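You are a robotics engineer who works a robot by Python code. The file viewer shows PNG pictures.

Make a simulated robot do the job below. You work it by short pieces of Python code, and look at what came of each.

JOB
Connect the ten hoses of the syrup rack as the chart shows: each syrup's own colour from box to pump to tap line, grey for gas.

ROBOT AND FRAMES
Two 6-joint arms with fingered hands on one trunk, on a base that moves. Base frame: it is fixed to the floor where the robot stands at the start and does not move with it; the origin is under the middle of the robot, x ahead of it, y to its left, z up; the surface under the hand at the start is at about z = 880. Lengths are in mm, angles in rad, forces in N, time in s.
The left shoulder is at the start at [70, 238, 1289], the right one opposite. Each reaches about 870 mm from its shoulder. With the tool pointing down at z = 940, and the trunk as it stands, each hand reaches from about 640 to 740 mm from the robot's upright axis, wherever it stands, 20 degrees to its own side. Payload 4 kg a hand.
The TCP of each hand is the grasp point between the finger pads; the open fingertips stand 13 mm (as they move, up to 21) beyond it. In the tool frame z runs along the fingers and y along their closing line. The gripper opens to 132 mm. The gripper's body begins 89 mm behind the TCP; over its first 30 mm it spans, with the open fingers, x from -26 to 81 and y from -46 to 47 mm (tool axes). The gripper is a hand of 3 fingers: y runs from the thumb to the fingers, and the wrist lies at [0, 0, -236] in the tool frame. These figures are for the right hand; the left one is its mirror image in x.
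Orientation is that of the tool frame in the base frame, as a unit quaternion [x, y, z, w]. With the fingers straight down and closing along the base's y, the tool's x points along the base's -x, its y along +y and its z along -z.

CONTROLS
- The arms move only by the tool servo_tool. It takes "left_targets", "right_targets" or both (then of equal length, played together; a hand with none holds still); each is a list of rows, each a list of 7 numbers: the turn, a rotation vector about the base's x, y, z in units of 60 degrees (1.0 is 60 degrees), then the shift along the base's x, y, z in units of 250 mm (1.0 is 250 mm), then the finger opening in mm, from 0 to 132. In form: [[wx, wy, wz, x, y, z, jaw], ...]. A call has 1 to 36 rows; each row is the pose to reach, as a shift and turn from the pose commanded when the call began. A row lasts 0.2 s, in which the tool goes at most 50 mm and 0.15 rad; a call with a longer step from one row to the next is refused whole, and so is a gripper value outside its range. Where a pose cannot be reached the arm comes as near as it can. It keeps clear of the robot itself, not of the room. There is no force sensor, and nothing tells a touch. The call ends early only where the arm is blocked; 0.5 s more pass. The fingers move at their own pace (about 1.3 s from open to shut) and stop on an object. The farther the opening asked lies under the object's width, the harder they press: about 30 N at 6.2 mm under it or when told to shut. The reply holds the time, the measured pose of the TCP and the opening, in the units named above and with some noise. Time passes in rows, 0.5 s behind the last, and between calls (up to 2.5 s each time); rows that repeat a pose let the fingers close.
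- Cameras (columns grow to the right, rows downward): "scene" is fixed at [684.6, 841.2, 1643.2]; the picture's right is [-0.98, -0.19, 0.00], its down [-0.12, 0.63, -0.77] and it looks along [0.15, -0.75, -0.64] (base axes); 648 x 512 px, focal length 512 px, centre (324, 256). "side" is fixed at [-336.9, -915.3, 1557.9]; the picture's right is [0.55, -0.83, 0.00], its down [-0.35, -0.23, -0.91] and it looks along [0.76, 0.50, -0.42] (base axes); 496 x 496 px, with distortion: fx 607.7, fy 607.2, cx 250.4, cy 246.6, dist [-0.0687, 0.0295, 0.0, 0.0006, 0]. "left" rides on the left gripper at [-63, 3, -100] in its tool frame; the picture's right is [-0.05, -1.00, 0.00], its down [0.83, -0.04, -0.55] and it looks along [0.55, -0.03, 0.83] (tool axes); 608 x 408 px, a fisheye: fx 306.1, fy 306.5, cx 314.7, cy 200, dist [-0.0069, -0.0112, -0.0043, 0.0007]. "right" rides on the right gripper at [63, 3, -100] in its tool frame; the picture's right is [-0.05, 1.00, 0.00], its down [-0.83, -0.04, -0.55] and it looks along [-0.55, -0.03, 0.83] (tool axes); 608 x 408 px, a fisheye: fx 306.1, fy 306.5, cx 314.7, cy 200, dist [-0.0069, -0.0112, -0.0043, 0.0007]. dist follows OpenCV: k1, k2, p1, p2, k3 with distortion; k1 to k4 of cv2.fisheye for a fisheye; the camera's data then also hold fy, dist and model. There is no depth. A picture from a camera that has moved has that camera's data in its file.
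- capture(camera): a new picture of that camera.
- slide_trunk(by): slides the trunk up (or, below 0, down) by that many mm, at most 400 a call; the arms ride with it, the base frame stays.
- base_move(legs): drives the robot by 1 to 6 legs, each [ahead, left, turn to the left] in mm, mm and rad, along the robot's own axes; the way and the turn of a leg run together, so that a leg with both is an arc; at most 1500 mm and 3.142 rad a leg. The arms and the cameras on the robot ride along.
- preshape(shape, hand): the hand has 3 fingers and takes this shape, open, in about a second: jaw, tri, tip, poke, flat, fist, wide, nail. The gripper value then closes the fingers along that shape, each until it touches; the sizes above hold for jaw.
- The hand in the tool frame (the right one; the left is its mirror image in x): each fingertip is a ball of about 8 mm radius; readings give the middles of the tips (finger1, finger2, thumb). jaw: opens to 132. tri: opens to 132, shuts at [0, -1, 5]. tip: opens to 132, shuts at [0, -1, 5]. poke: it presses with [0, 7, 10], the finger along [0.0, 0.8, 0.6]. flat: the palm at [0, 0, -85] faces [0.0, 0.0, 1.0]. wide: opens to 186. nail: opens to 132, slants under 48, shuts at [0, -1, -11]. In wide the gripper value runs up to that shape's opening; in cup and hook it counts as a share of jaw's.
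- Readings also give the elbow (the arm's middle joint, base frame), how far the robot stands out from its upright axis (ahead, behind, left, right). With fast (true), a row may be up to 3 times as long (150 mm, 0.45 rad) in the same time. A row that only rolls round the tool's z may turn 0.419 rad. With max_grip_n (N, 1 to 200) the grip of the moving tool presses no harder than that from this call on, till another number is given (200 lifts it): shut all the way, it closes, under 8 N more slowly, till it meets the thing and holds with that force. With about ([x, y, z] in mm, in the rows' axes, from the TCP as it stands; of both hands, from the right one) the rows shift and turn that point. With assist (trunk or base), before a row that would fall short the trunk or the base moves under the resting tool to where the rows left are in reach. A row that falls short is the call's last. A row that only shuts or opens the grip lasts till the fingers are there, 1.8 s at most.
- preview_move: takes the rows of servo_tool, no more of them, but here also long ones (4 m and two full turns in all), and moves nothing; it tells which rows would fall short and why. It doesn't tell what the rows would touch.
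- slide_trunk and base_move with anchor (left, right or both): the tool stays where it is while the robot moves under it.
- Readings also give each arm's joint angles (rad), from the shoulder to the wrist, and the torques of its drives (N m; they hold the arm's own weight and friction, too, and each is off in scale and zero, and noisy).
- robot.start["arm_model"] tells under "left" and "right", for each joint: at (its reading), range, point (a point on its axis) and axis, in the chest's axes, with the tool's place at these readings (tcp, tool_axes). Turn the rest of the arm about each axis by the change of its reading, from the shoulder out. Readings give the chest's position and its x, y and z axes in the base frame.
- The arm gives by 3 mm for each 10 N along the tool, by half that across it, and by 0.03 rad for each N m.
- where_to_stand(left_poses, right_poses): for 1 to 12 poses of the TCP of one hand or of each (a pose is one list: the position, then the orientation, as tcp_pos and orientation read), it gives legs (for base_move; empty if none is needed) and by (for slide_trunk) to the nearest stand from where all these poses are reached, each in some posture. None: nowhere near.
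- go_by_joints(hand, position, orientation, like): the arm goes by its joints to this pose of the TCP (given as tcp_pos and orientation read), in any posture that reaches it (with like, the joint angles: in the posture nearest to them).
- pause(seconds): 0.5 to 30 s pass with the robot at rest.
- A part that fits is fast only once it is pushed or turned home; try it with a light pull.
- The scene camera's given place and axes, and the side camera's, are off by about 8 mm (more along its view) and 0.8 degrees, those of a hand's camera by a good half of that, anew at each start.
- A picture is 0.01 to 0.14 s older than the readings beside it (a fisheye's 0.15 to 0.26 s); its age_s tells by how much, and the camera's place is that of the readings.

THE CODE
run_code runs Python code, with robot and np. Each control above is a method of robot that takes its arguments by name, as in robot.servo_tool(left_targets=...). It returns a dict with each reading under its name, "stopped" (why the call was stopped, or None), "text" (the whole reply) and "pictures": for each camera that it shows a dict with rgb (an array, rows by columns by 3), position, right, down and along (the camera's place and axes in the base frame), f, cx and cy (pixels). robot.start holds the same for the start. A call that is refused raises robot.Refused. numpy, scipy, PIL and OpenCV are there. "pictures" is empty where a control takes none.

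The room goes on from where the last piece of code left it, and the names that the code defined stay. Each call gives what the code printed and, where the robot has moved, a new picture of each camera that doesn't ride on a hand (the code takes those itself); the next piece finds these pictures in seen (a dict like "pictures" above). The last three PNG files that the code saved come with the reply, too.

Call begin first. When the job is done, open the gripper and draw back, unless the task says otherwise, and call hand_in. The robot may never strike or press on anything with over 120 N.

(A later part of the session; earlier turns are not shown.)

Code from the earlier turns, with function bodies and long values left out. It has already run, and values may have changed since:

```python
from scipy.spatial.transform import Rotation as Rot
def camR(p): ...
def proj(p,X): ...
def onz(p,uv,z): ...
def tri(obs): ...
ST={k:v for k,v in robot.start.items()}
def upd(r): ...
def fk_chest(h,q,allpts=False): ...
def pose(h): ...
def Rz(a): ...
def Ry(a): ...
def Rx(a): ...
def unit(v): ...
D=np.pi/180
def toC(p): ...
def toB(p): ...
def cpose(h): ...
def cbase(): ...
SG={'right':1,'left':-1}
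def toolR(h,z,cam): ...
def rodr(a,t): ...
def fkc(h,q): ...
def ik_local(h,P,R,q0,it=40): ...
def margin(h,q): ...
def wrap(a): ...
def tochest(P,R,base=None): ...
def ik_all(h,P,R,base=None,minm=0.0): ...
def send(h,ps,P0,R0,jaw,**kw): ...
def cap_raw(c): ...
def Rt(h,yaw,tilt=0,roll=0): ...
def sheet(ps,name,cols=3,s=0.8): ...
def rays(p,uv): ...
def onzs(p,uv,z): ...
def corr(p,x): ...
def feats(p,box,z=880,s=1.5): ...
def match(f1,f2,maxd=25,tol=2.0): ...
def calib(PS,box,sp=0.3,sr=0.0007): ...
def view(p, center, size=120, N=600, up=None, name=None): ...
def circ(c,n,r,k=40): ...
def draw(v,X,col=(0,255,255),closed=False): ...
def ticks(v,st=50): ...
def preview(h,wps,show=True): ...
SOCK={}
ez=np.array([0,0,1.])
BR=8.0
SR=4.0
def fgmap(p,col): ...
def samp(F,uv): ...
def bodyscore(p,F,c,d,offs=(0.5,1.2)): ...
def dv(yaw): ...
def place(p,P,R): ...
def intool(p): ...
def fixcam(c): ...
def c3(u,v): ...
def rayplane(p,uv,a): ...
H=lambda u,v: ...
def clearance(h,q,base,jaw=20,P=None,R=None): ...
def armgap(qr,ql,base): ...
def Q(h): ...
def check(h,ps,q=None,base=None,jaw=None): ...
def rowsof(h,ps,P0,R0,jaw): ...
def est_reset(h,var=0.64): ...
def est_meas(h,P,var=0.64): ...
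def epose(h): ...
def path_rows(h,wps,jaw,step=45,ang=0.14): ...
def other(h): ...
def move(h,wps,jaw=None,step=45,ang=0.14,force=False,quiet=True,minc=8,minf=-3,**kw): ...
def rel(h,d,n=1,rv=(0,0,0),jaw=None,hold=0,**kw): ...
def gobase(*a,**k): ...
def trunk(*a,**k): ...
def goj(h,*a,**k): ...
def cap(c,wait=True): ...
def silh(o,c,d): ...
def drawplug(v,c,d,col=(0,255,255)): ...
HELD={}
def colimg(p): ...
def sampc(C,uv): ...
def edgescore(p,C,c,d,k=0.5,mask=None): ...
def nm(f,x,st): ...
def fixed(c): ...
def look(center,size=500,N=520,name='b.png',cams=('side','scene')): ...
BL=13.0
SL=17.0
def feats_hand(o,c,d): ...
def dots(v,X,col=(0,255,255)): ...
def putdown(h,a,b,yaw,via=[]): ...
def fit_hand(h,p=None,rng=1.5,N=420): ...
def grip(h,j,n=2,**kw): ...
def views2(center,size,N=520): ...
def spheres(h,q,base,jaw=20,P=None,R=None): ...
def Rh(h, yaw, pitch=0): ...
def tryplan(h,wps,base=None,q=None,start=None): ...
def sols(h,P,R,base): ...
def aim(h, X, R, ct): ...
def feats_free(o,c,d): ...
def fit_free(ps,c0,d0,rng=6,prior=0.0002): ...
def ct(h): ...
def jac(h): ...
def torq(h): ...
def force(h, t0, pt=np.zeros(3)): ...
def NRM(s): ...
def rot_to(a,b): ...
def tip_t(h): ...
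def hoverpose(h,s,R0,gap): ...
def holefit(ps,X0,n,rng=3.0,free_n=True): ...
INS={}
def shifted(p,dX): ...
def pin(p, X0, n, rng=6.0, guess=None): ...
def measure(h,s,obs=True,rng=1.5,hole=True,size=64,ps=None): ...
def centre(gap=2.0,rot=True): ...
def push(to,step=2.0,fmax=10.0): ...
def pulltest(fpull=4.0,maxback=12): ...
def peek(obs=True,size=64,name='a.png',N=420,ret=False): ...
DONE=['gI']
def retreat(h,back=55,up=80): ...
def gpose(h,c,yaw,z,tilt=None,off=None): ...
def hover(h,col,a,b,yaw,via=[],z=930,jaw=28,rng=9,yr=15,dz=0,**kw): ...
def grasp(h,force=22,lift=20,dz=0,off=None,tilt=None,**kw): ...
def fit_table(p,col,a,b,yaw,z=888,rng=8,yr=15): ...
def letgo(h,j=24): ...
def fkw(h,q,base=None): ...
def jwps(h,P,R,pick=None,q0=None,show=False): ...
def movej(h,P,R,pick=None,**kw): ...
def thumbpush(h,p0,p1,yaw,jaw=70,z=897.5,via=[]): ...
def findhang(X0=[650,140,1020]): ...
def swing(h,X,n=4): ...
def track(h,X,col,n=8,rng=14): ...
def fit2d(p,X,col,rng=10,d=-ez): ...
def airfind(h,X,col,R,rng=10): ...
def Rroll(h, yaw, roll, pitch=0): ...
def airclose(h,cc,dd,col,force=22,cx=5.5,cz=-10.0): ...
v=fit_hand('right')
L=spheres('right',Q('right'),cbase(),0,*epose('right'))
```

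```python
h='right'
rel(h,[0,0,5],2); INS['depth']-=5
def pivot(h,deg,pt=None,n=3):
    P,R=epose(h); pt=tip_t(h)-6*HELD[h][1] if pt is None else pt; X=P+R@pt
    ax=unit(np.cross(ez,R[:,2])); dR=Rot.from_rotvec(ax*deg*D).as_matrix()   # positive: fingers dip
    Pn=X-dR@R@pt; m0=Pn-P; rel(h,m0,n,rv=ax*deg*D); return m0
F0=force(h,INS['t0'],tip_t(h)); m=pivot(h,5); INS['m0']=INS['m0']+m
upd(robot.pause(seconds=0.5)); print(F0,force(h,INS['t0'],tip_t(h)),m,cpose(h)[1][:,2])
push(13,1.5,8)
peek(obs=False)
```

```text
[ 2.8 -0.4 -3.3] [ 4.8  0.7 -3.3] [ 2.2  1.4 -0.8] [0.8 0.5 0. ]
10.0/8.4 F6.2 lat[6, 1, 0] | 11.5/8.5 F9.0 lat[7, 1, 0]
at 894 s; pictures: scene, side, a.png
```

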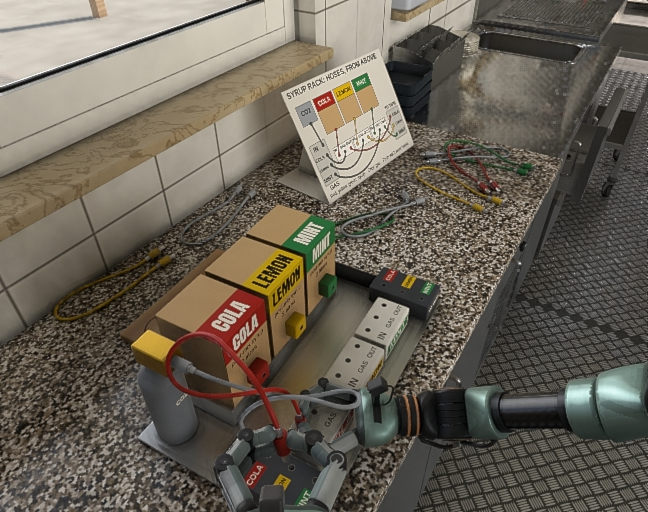

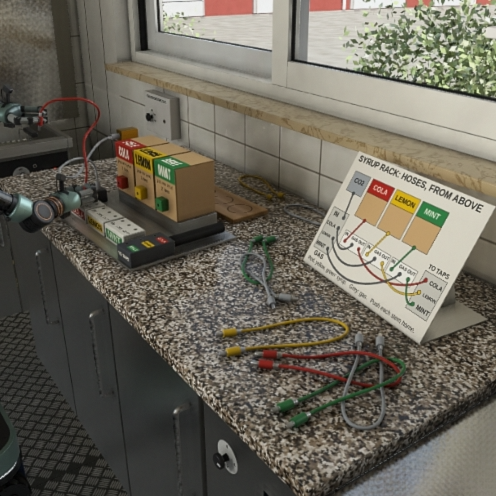

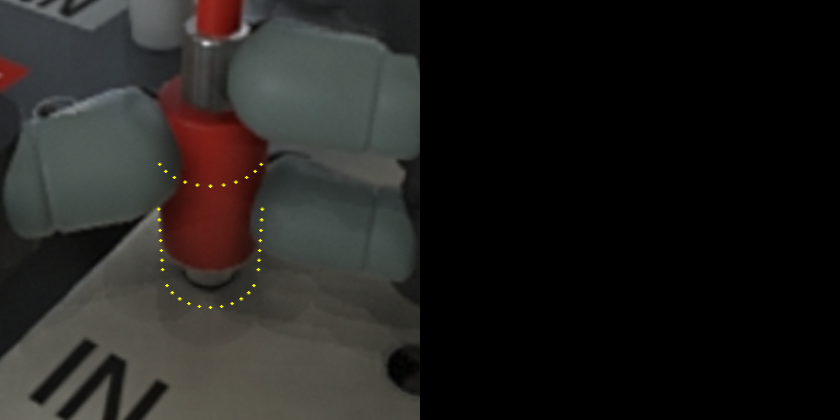

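```python
rel(h,[-0.8,-0.3,0])
push(17.5,1.5,15)
peek(obs=False)
v=fit_hand(h); sheet([v]+views2((618,659,950),160,420),'b.png',3,1)
print(cpose(h)[0],epose(h)[0],cpose(h)[1][:,2]*100)
```

```text
13.0/8.8 F14.1 lat[8, 2, 0] | 14.5/8.8 F15.7 lat[7, 1, 0]
right held c [-5.6 -1.9 -7.8] yaw -0.9 pitch -0.9 shift [ 0.2  0.2  0.1 -3.7] score 0.42 y [9.8, 10.7, -14.1]
[625.3 663.9 960.8] [626.1 663.3 954.7] [84.1 54.1  0.8]
at 897 s; pictures: scene, side, a.png, b.png
```

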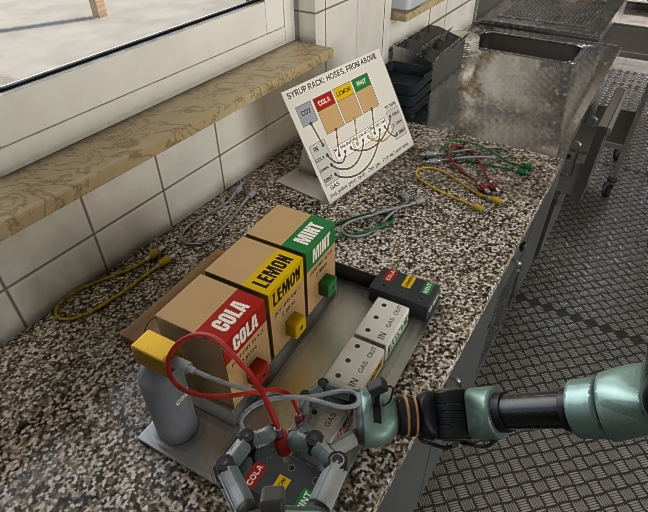

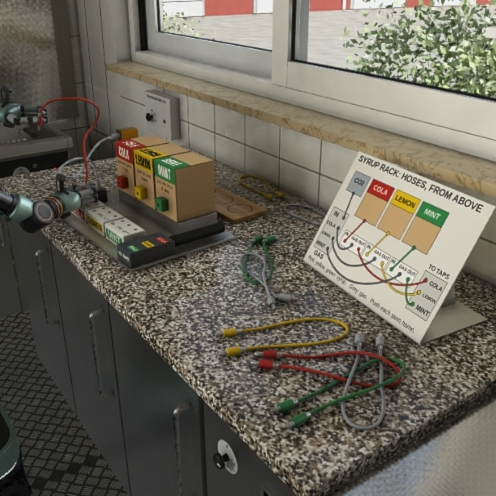

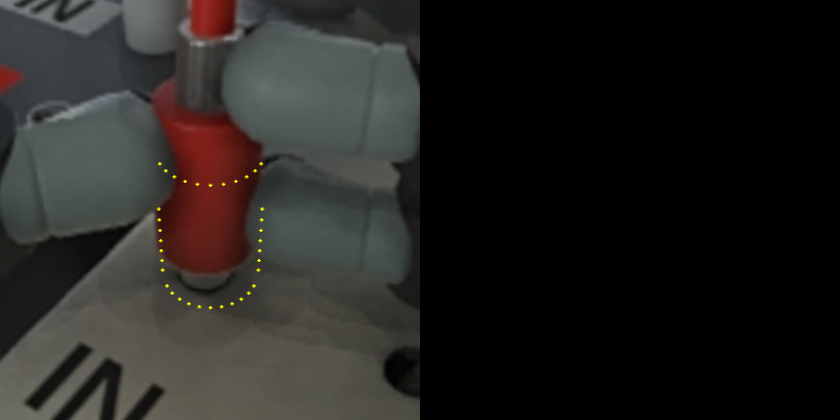

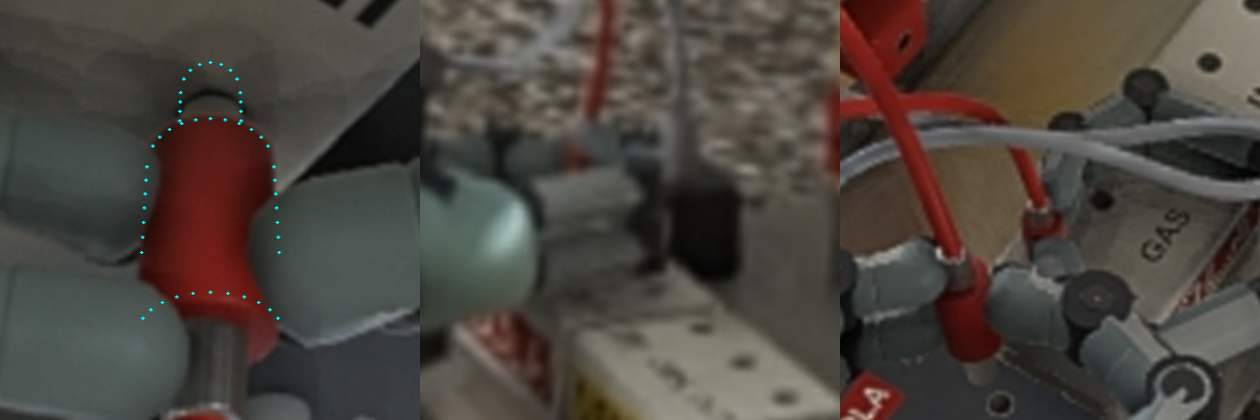

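```python
print(BL,SL,SR,BR)
HELD[h]=(np.array([-5.4,-2.2,-8.1]),unit(np.array([-1,-0.017,-0.165])),'r')
rel(h,[0,0,4.5],2); INS['depth']-=4.5
grip(h,0,max_grip_n=6)
P,R=epose(h); m=pivot(h,3,pt=HELD[h][0]); rel(h,-R[:,2]*3.5,3)
upd(robot.pause(seconds=0.5)); print(force(h,INS['t0'],tip_t(h)),cpose(h)[0],epose(h)[0])
peek(obs=False,N=640)
```

```text
13.0 17.0 4.0 8.0
[ 1.3  0.2 -5.6] [622.6 662.4 960.2] [623.4 661.5 958.7]
at 901 s; pictures: scene, side, a.png
```

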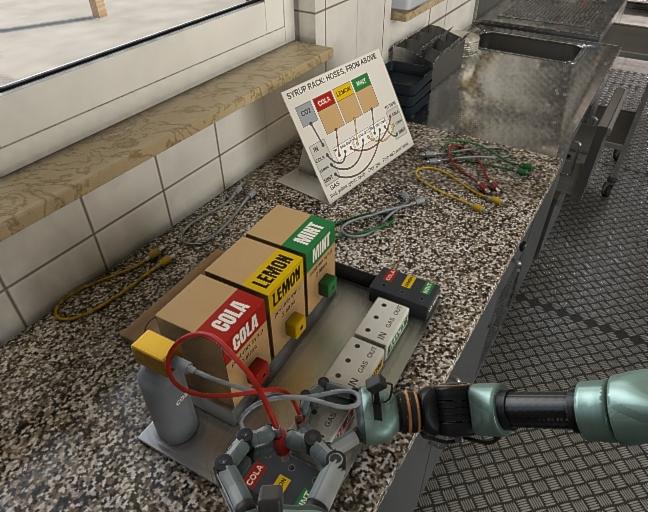

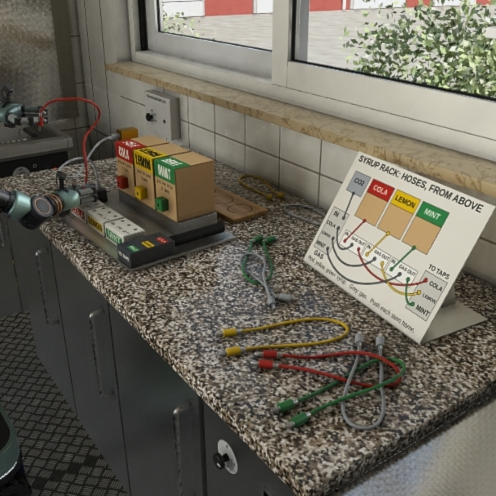

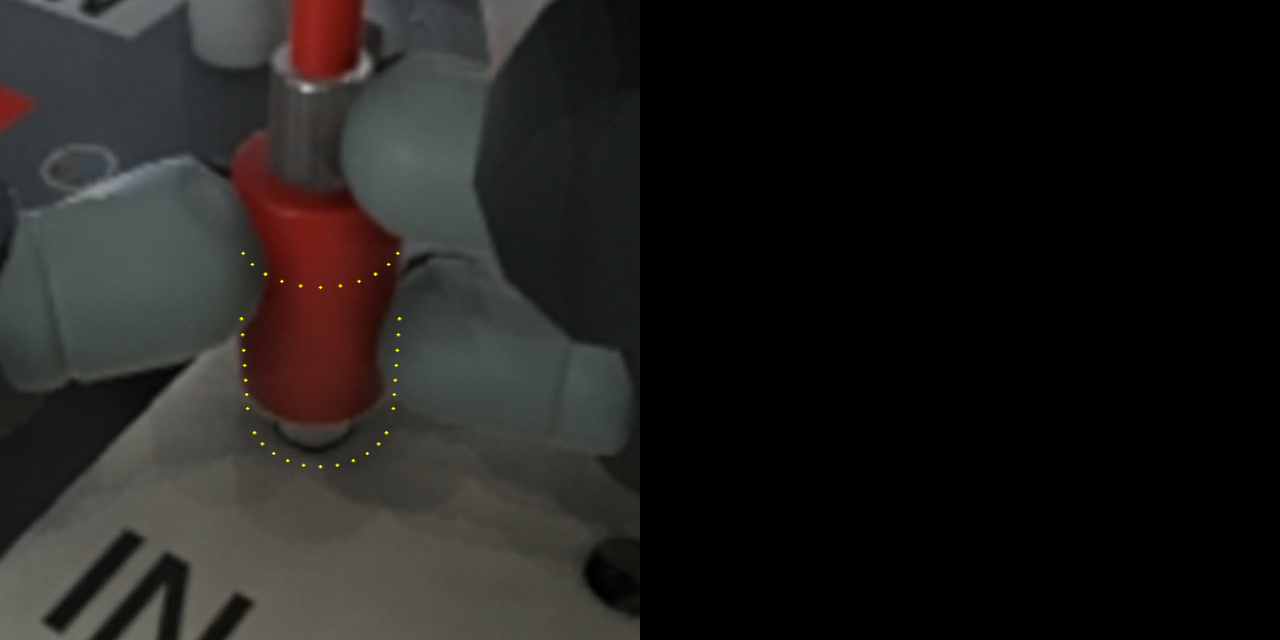

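```python
_fh0=feats_hand
def feats_hand(o,c,d):
    X,N,W=_fh0(o,c,d); w=o-c; wp=w-d*(w@d); e1=unit(wp); e2=np.cross(d,e1); P=[];M=[];V=[]
    if (w@d)<-BL:   # seen from the hose side: ferrule foot and mouth
        for s,r,wt in((-BL,4.15,1.5),(-BL-9,3.1,1.2)):
            for a in np.linspace(-0.9,0.9,7):
                n=np.cos(a)*e1+np.sin(a)*e2; Y=c+s*d+r*n; t=np.cross(d,n); m=unit(np.cross(t,Y-o)); P.append(Y); M.append(m); V.append(wt)
        for sg in(1,-1):
            for s in(-BL-3,-BL-6): P.append(c+s*d+4.15*sg*e2); M.append(sg*e2); V.append(0.7)
        return np.vstack([X,P]),np.vstack([N,M]),np.r_[W,V]
    return X,N,W
def fit_in(h=None,p=None,N=480,name='a.png'):
    h=INS['h'] if h is None else h; s=INS['s']; n=NRM(s)
    if p is None: p=cap(h); p=shifted(place(p,p['meas'],p['tcp'][1]),INS['sh'][0])
    C=colimg(p); o=p['position']; w=SOCK[s]-o; f1=unit(w-n*(w@n)); f2=np.cross(n,f1)
    def mk(x):
        d=unit(-n-np.tan(x[1]*D)*f1-np.tan(x[2]*D)*f2); return SOCK[s]+x[3]*f1+x[4]*f2-d*(BL+SL-x[0]),d
    def f(x,k=0.35):
        c,d=mk(x); X,Nn,W=feats_hand(o,c,d); W=W*(((X-SOCK[s])@n)>0.2); W=W.copy()
        e=np.linalg.norm(sampc(C,proj(p,X+k*Nn))-sampc(C,proj(p,X-k*Nn)),axis=1)
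        return -(W*e/(e+25)).sum()/50+0.02*(x[3]**2+x[4]**2)+0.00005*(x[1]**2+x[2]**2)
    G=[(a,b,c,0,e) for a in np.arange(3,18.1,0.75) for b in np.arange(-12,12.1,2) for c in(-3,0,3) for e in(-0.7,0,0.7)]
    x,sc=max([nm(f,g,[.4,1.5,1.5,.3,.3]) for g in sorted(G,key=lambda x:f(x,0.5))[:4]],key=lambda r:r[1]); c,d=mk(x)
    v=view(p,SOCK[s]+18*n,64,N,up=ez if abs(n[2])>0.5 else n); X=feats_hand(o,c,d)[0]; dots(v,X[((X-SOCK[s])@n)>0.2]); dots(v,circ(SOCK[s],n,4.6,13),(255,255,0))
    P,R=p['tcp']; print('depth %.1f lean away %.1f left %.1f off %.1f %.1f score %.2f'%(*x,sc),'c_t',R.T@(c-P),'d_t',R.T@d*100)
    INS['fit']=(c,d,P,R,x)
    if name: sheet([v],name,1,1)
    return v
fit_in(N=640);
```

```text
depth 11.6 lean away 5.2 left 0.6 off 0.2 0.3 score 0.55 c_t [-7.7 -2.  -3.6] d_t [-99.9  -0.5  -4.2]
at 901 s; pictures: scene, side, a.png
```

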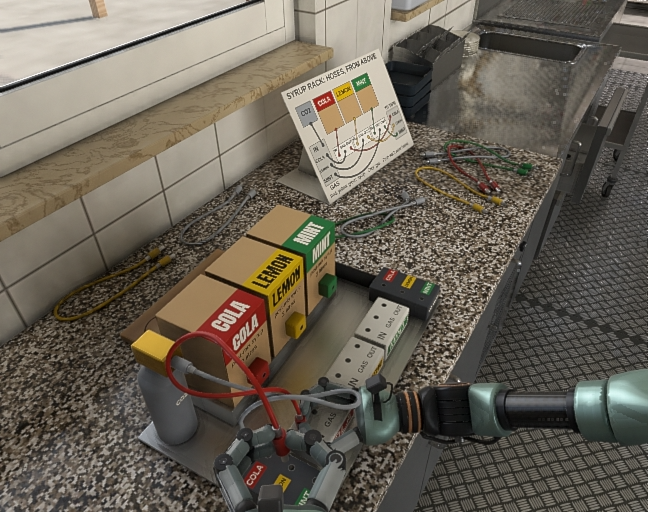

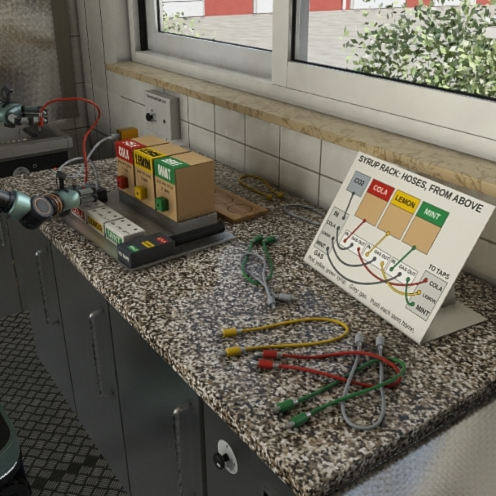

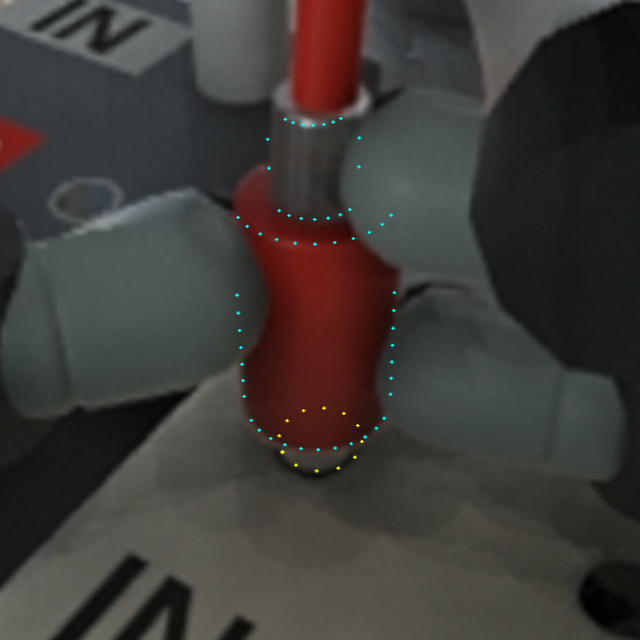

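```python
def regrip(h,R,ct=None,force=22,lean=0.0):
    s=INS['s']; n=NRM(s)
    grip(h,23,3); v0=fit_in(name=None); c,d,P,Rn,x=INS['fit']; cv=SOCK[s]+n*(BL+SL-x[0]); c=cv+(c-cv)*lean
    ct=np.array([-8.5*SG[h],-1,-10.5]) if ct is None else np.asarray(ct,float)
    Pn=c-R@ct; rel(h,Pn-P,3,rv=Rot.from_matrix(R@Rn.T).as_rotvec()); upd(robot.pause(seconds=0.5))
    v1=fit_in(name=None)
    grip(h,0,max_grip_n=5); grip(h,0,max_grip_n=force); v2=fit_in(name=None); c,d,P,Rn,x=INS['fit']
    HELD[h]=(Rn.T@(c-P),Rn.T@d,HELD[h][2]); INS['t0']=torq(h); INS['m0']=cpose(h)[0]; INS['d0']=INS['depth']=x[0]
    sheet([v0,v1,v2],'a.png',3,0.9)
regrip('right',Rh('right',33,5),lean=0.5)
```

```text
depth 11.4 lean away 1.4 left -2.1 off -0.1 -0.8 score 0.63 c_t [-5.  -1.3 -4.7] d_t [-99.8  -5.1   2.6]
depth 9.2 lean away 0.1 left -1.6 off -0.4 0.1 score 0.63 c_t [ -8.3  -0.3 -10.8] d_t [-99.6  -3.2   8.7]
depth 11.0 lean away 0.1 left -0.6 off -0.1 0.2 score 0.63 c_t [ -9.5  -1.2 -10. ] d_t [-99.6  -1.5   8.5]
at 908 s; pictures: scene, side, a.png
```

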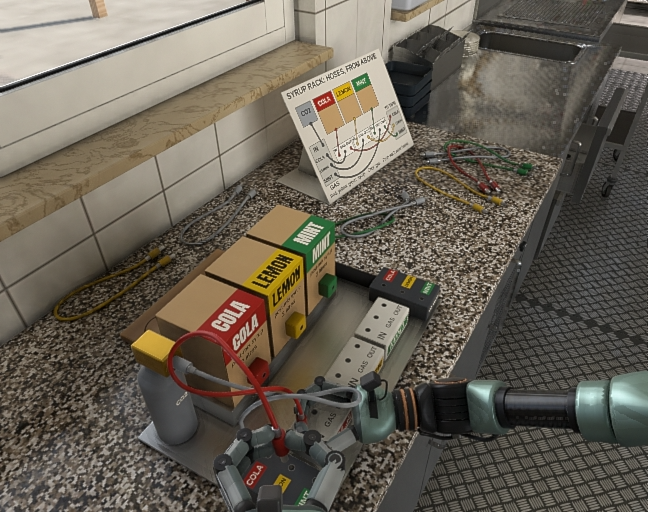

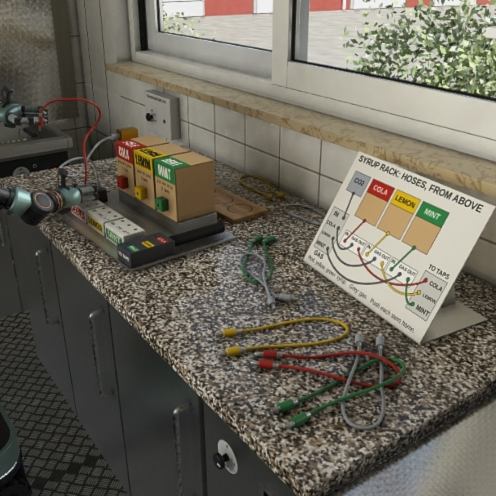

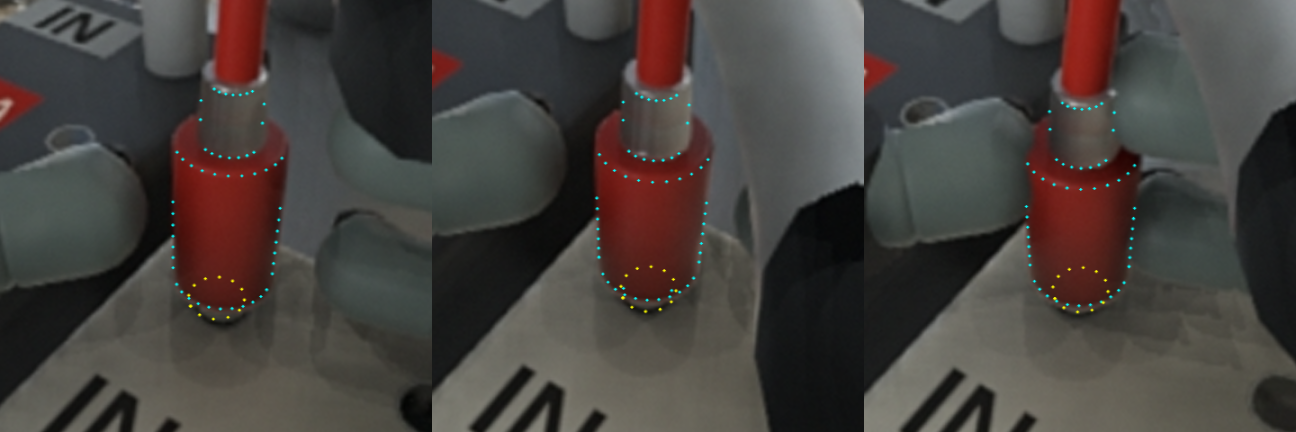

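```python
push(27,1.5,18)
v1=fit_in(name=None)
pulltest(4,16)
v2=fit_in(name=None); sheet([v1,v2],'a.png',2,1)
```

```text
12.5/11.1 F2.3 lat[1, 0, 0] | 14.0/12.2 F5.5 lat[3, 1, 0] | 15.5/12.6 F8.2 lat[2, 1, 0] | 17.0/14.3 F9.0 lat[2, 0, 0] | 18.5/14.7 F10.4 lat[2, 1, 0] | 20.0/14.7 F13.1 lat[3, 1, 0] | 21.5/16.2 F16.1 lat[4, 1, 0] | 23.0/18.6 F13.1 lat[5, 2, 0] | 24.5/18.8 F15.3 lat[4, 2, 0] | 26.0/18.9 F17.6 lat[4, 2, 0] | 27.0/19.0 F19.2 lat[7, 3, 0]
depth 14.9 lean away -0.2 left -0.6 off -0.1 -0.4 score 0.62 c_t [ -6.9  -1.2 -12.5] d_t [-99.6  -1.8   8.3]
pull 25.0/18.9 F15.9 | 23.0/18.8 F11.5 | 21.0/18.6 F7.8 | 19.0/18.4 F2.9 | 18.0/18.3 F1.2 | 17.0/18.2 F0.2 | 16.0/19.1 F-5.9
depth 16.9 lean away -1.3 left 0.2 off -0.3 0.3 score 0.61 c_t [ -8.6  -1.  -11.2] d_t [-99.4  -0.2  11.1]
at 919 s; pictures: scene, side, a.png
```

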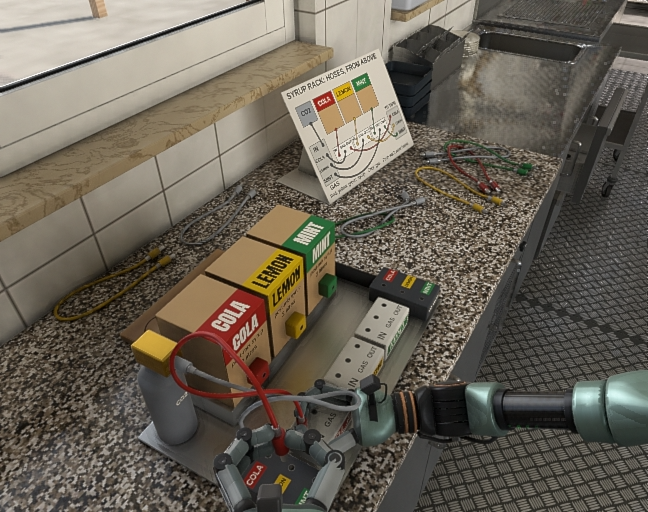

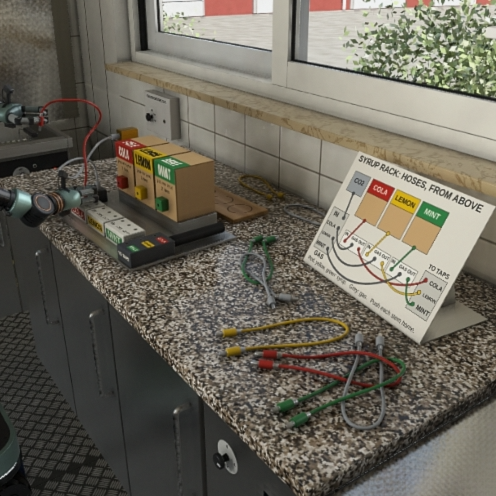

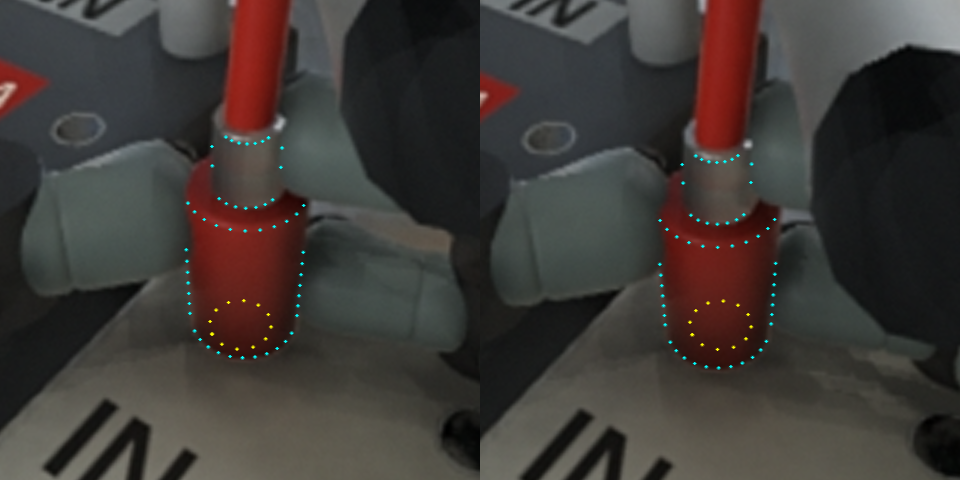

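```python
def feats_hand(o,c,d):
    X,N,W=_fh0(o,c,d); w=o-c; wp=w-d*(w@d); e1=unit(wp); e2=np.cross(d,e1); P=[];M=[];V=[]
    if (w@d)<-BL-12:   # seen from the hose side: ferrule foot and mouth
        for s,r,wt in((-BL,4.15,1.5),(-BL-10,3.1,1.0)):
            for a in np.linspace(-0.9,0.9,7):
                n=np.cos(a)*e1+np.sin(a)*e2; Y=c+s*d+r*n; t=np.cross(d,n); m=unit(np.cross(t,Y-o)); P.append(Y); M.append(m); V.append(wt)
        for sg in(1,-1):
            for s in(-BL-3,-BL-6): P.append(c+s*d+4.15*sg*e2); M.append(sg*e2); V.append(0.7)
        return np.vstack([X,P]),np.vstack([N,M]),np.r_[W,V]
    return X,N,W
letgo('right'); v1=fit_in(name=None); DONE.append('cI'); HELD.pop('right')
retreat('right',back=70,up=30)
P,R=epose('right'); move('right',[(P+np.array([-10,-110,40]),Rh('right',33,10))],step=25)
v=fit_hand('left',N=480); sheet([v1,v],'b.png',2,1)
sheet([ticks(v) for v in views2((620,660,1060),460,560)],'a.png',2,1)
```

```text
depth 16.9 lean away 0.1 left -0.6 off -0.3 -0.3 score 0.67 c_t [ -8.5  -0.5 -10.8] d_t [-99.6  -1.4   8.9]
left held c [  5.1  -0.9 -10.7] yaw -5.7 pitch -2.8 shift [ 0.5 -0.2  1.  -1.3] score 0.56 y [12.1, 11.9, -13.2]
at 927 s; pictures: scene, side, b.png, a.png
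```

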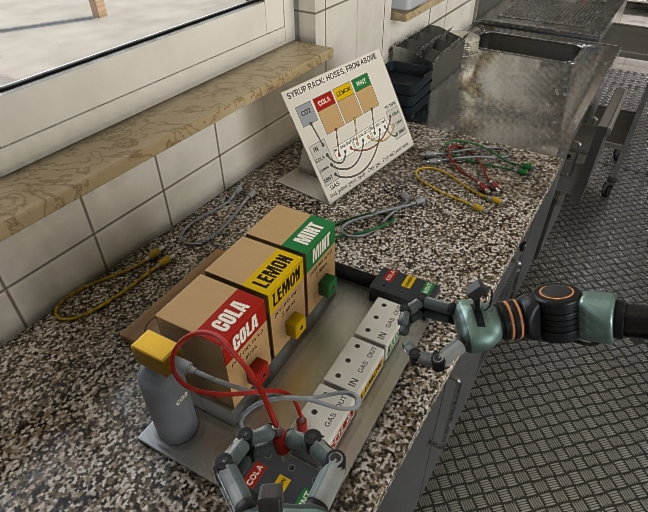

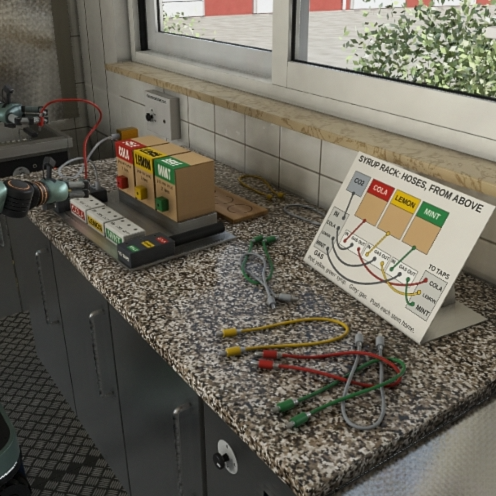

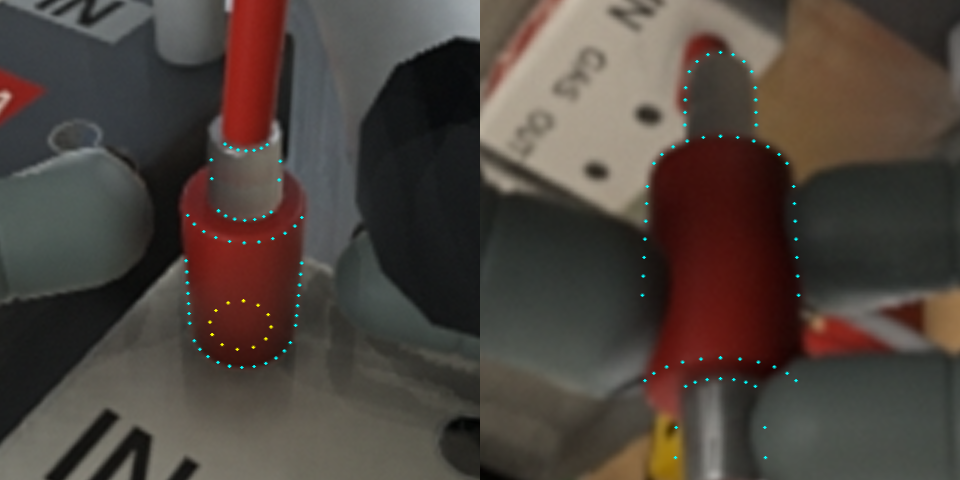

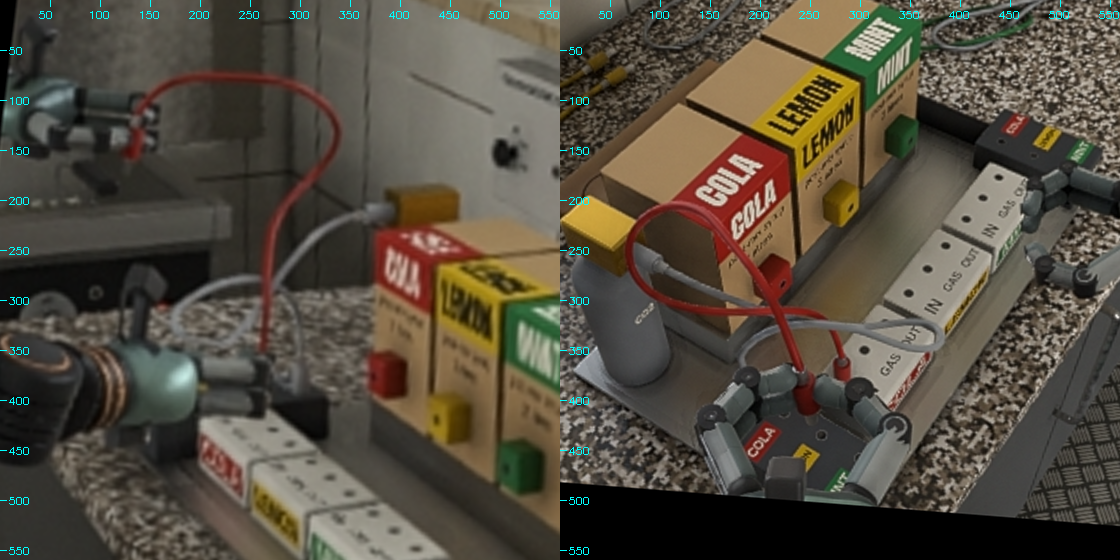

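```python
h='left'
PA,RA=epose(h)
WB=((640,790,1180),Rroll(h,-50,-60,10)); WC=((690,765,1185),Rroll(h,-35,-115,35)); WD=((690,700,1165),Rt(h,0,38)); WE=((672,640,1080),Rt(h,2,15))
PH,RH=hoverpose(h,'bC',Rt(h,2,2),12); print(PH,RH[:,2],RH[:,1])
for base in[(110,600,0,1491),(110,540,0,1491),(120,480,0,1491),(120,400,0,1491)]:
    base=np.array(base,float); print(base)
    for nm_,(P,R) in dict(A=(PA,RA),B=WB,C=WC,D=WD,E=WE,H=(PH,RH)).items():
        S=ik_all(h,np.array(P,float),R,base)
        print('  ',nm_,[(np.round(q,1).tolist(),round(margin(h,q),2)) for q in S])
print(np.round(Q(h),2))
```

```text
[661.9 624.3 957.7] [-0. -0. -1.] [-0.1 -1.   0. ]
[ 110.  600.    0. 1491.]
   A [([-0.4, 0.6, 0.0, 1.9, 2.1, -0.8, -0.0], np.float64(0.62))]
   B [([-0.1, 0.5, 0.0, 1.8, 1.7, -0.8, -0.7], np.float64(0.67)), ([-0.1, 0.5, 0.0, 1.8, -1.4, 0.8, 2.4], np.float64(0.56))]
   C [([0.1, 0.2, 0.0, 2.0, 0.6, -1.3, -0.9], np.float64(0.51)), ([0.1, 0.2, 0.0, 2.0, -2.5, 1.3, 2.2], np.float64(0.37))]
   D []
   E []
   H [([0.6, -0.4, 0.0, 0.7, -0.3, -1.5, -1.4], np.float64(0.02)), ([0.6, -0.4, 0.0, 0.7, 2.8, 1.5, 1.8], np.float64(0.02))]
[ 110.  540.    0. 1491.]
   A [([-0.4, 0.8, 0.0, 1.8, 2.4, -0.8, -0.2], np.float64(0.47)), ([-0.4, 0.8, 0.0, 1.8, -0.8, 0.8, 2.9], np.float64(0.09))]
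   B [([-0.1, 0.7, 0.0, 1.8, 2.0, -0.8, -0.9], np.float64(0.76)), ([-0.1, 0.7, 0.0, 1.8, -1.1, 0.8, 2.3], np.float64(0.73))]
   C [([0.1, 0.4, 0.0, 2.0, 0.9, -1.1, -0.9], np.float64(0.55)), ([0.1, 0.4, 0.0, 2.0, -2.3, 1.1, 2.3], np.float64(0.55))]
   D [([0.2, -0.4, 0.0, 2.0, -0.3, -1.5, -1.7], np.float64(0.04)), ([0.2, -0.4, 0.0, 2.0, 2.8, 1.5, 1.4], np.float64(0.04))]
   E []
   H [([0.6, -0.3, 0.0, 0.9, -0.2, -1.5, -1.5], np.float64(0.11))]
[ 120.  480.    0. 1491.]
   A [([-0.5, 0.9, 0.0, 1.7, 2.7, -0.9, -0.4], np.float64(0.18)), ([-0.5, 0.9, 0.0, 1.7, -0.5, 0.9, 2.7], np.float64(0.29))]
   B [([-0.2, 0.9, 0.0, 1.7, 2.3, -0.8, -1.1], np.float64(0.53)), ([-0.2, 0.9, 0.0, 1.7, -0.8, 0.8, 2.1], np.float64(0.86))]
   C [([0.0, 0.7, 0.0, 1.9, 1.1, -1.0, -0.9], np.float64(0.59)), ([0.0, 0.7, 0.0, 1.9, -2.0, 1.0, 2.3], np.float64(0.59)), ([-1.0, 2.4, 0.0, 1.9, 1.9, 0.5, -0.4], np.float64(0.14)), ([-1.0, 2.4, 0.0, 1.9, -1.3, -0.5, 2.7], np.float64(0.14))]
   D [([0.2, -0.1, 0.0, 2.0, -0.1, -1.6, -1.6], np.float64(0.31))]
   E [([0.3, -0.3, 0.0, 1.7, -0.3, -1.7, -1.6], np.float64(0.14))]
   H [([0.5, -0.2, 0.0, 1.1, -0.2, -1.6, -1.6], np.float64(0.21))]
[ 120.  400.    0. 1491.]
   A [([-0.4, 1.0, 0.0, 1.4, 2.8, -1.1, -0.5], np.float64(0.05)), ([-0.4, 1.0, 0.0, 1.4, -0.3, 1.1, 2.7], np.float64(0.35))]
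   B [([-0.2, 1.0, 0.0, 1.4, 2.5, -1.0, -1.2], np.float64(0.34)), ([-0.2, 1.0, 0.0, 1.4, -0.6, 1.0, 1.9], np.float64(1.0))]
   C [([-0.0, 1.0, 0.0, 1.8, 1.5, -0.8, -1.1], np.float64(0.74)), ([-0.0, 1.0, 0.0, 1.8, -1.7, 0.8, 2.1], np.float64(0.74)), ([-0.9, 2.2, 0.0, 1.8, 1.3, 0.4, -0.0], np.float64(0.24))]
   D [([0.2, 0.3, 0.0, 2.0, 0.3, -1.5, -1.4], np.float64(0.48))]
   E [([0.3, -0.0, 0.0, 1.7, -0.0, -1.8, -1.5], np.float64(0.24))]
   H [([0.5, -0.0, 0.0, 1.1, -0.0, -1.6, -1.6], np.float64(0.36))]
[-0.2 -0.   0.   1.8  1.4 -1.   0.2]
at 927 s; pictures: none, as the robot has not moved
```

```python
gobase(110,540,0,anchor='left')
move(h,[WB],step=30,ang=0.1); v1=views2((640,680,1100),520,480)
move(h,[WC],step=30,ang=0.1); v2=views2((640,680,1100),520,480)
sheet(v1+v2,'a.png',2,1)
```

```text
base [111.8 542.1] -0.003 1491
at 939 s; pictures: scene, side, a.png
```

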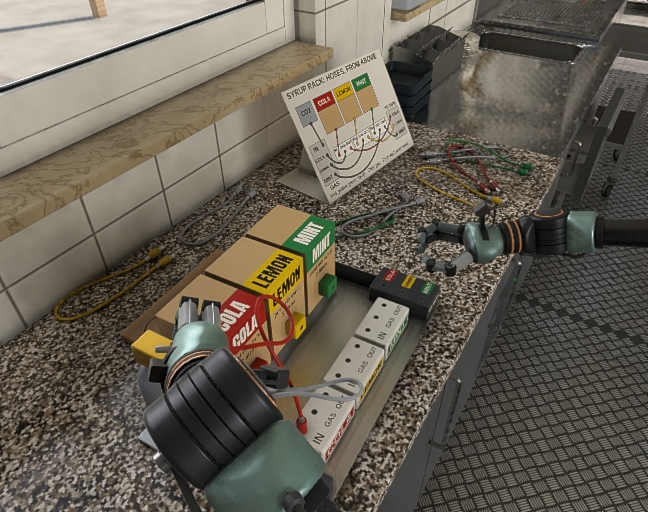

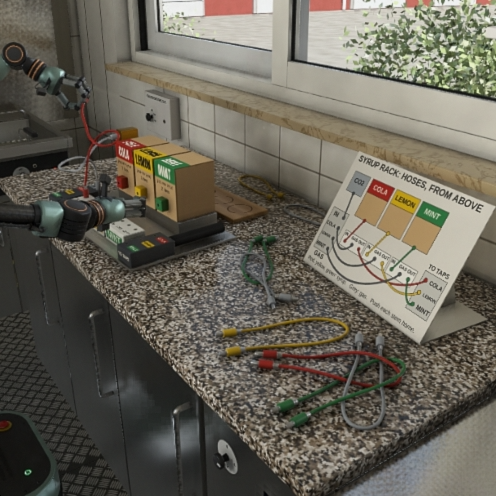

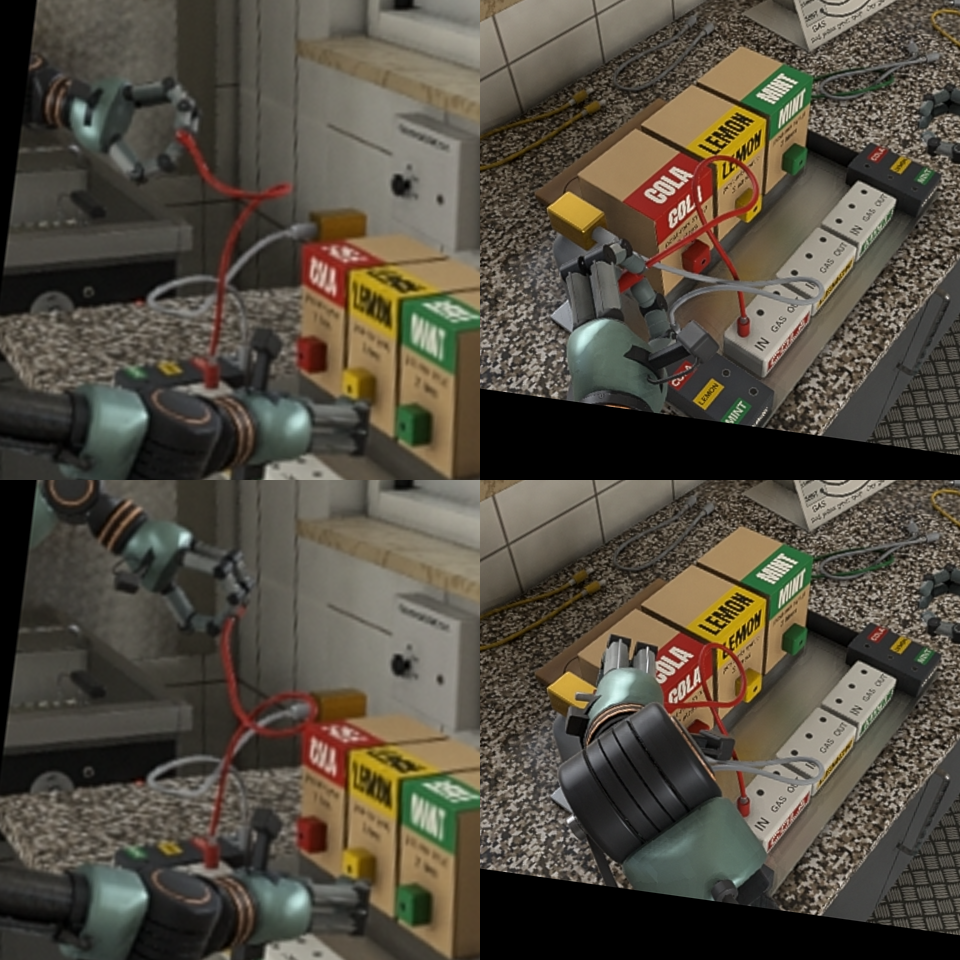

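```python
gobase(120,400,0,anchor='left')
move(h,[WD],step=30,ang=0.1); v1=views2((640,640,1100),460,560)
sheet(v1,'a.png',2,1)
move('right',[((560,330,1080),Rh('right',55,10))])
sheet([cap('left'),cap('right')],'b.png',2,1)
```

```text
base [120.3 402.1] -0.005 1491
at 950 s; pictures: scene, side, a.png, b.png
```

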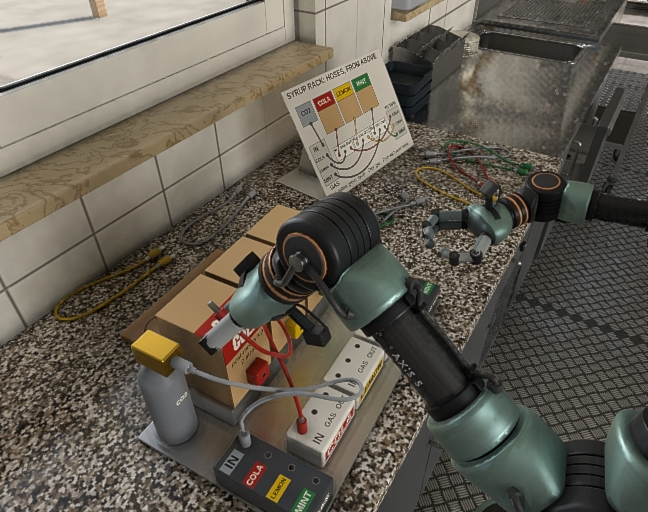

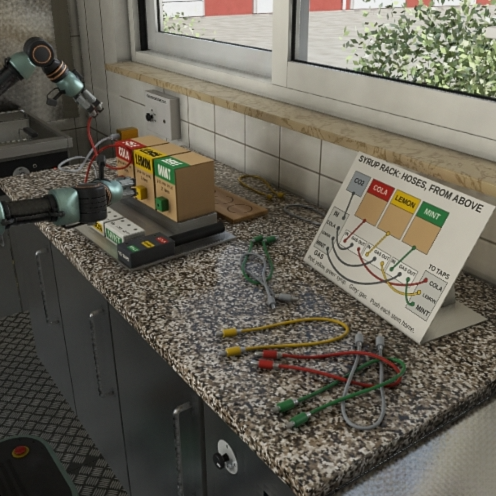

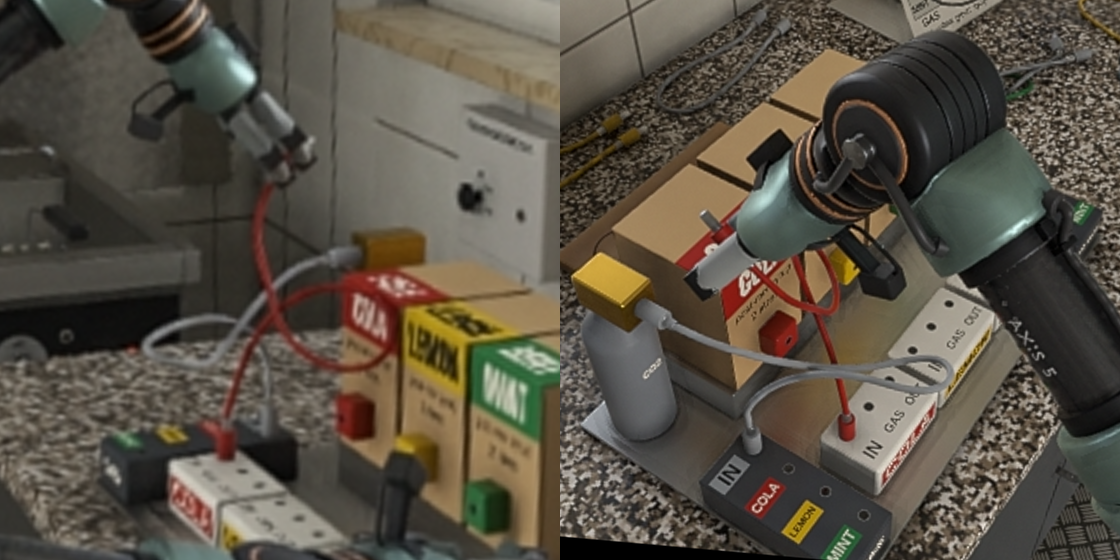

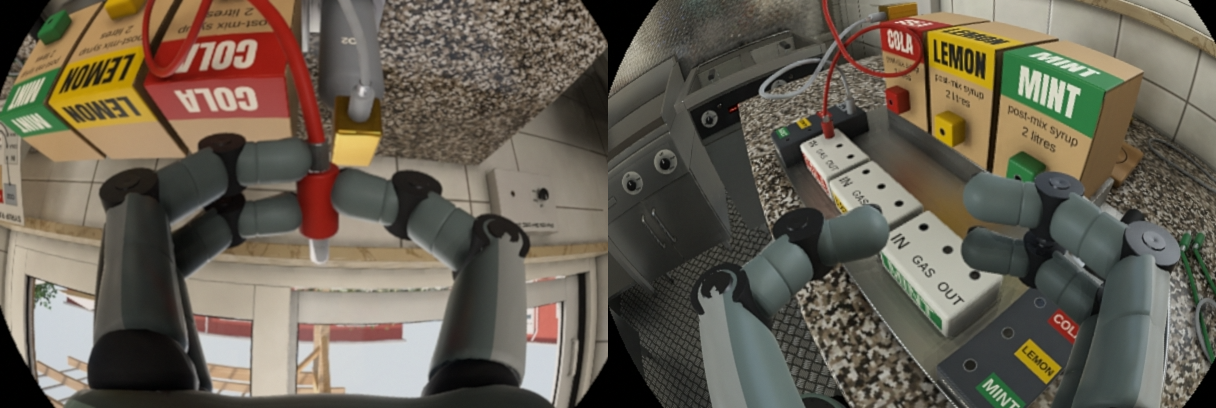

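```python
W1=((700,660,1125),Rt(h,0,15))
tryplan(h,[W1])
move(h,[W1],step=20,ang=0.08); upd(robot.pause(seconds=1.0))
v1=views2((640,620,1060),420,520); pr=cap('right')
sheet(v1+[view(pr,np.array([640,620,1060.]),420,520,up=ez)],'a.png',3,0.9)
```

```text
left margin 0.15 jump 0.14 [0.43, 0.07, 0.0, 1.69, 0.07, -1.86, -1.56] [(159.7, 'boxes', 'cam'), (59.2, 'boxes', 'finger')]
at 953 s; pictures: scene, side, a.png
```

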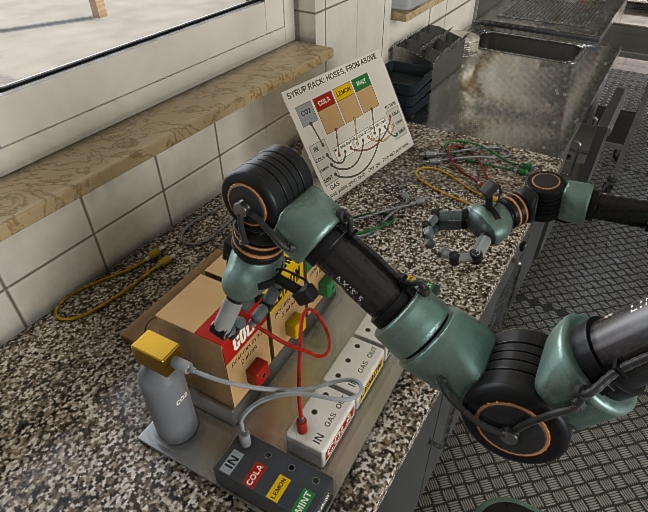

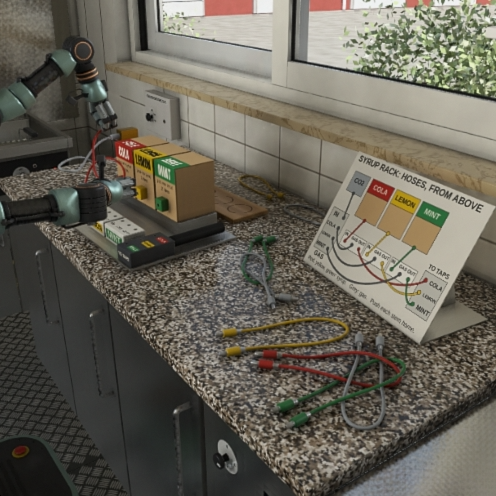

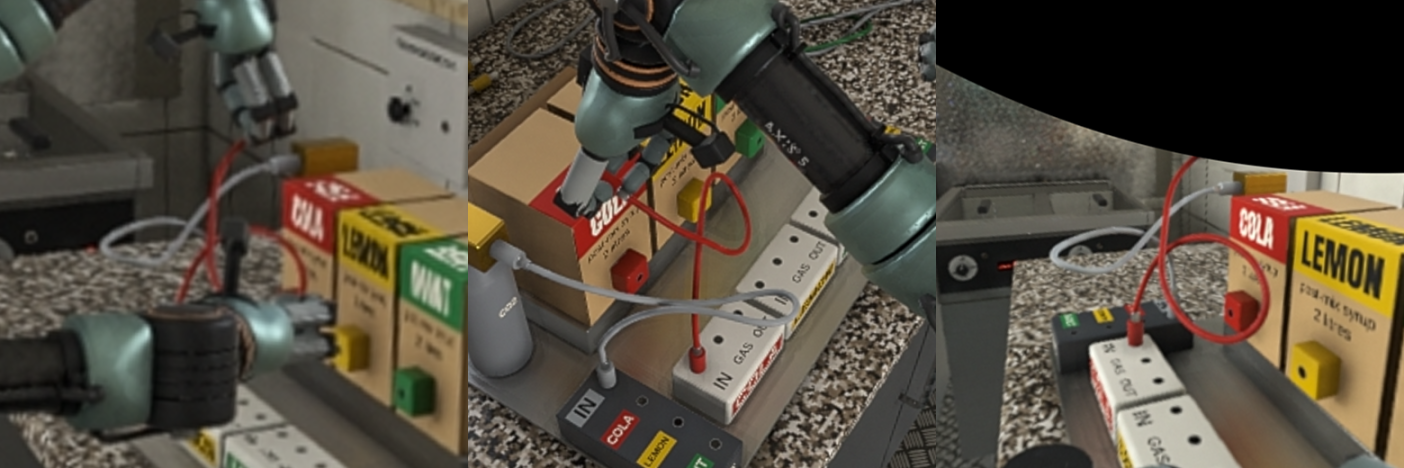

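```python
v=fit_hand(h)
PH,RH=hoverpose(h,'bC',Rt(h,2,2),12); print(PH,RH[:,2]*100)
move(h,[((672,632,1060),Rt(h,2,8))],step=15,ang=0.08)
v1=views2((640,620,1030),360,480); pr=cap('right'); v1.append(view(pr,np.array([640,620,1030.]),360,480,up=ez))
move(h,[(PH+[0,0,35],RH)],step=12,ang=0.08)
v2=views2((640,620,1030),360,480); pr=cap('right'); v2.append(view(pr,np.array([640,620,1030.]),360,480,up=ez))
sheet(v1+v2,'a.png',3,0.9)
```

```text
left held c [  4.7  -0.6 -10.7] yaw -4.3 pitch -3.0 shift [-0.4 -0.2 -1.4  0.2] score 0.56 y [10.7, 11.9, -13.2]
[662.3 624.5 957.7] [ -5.2  -0.1 -99.9]
at 958 s; pictures: scene, side, a.png
```

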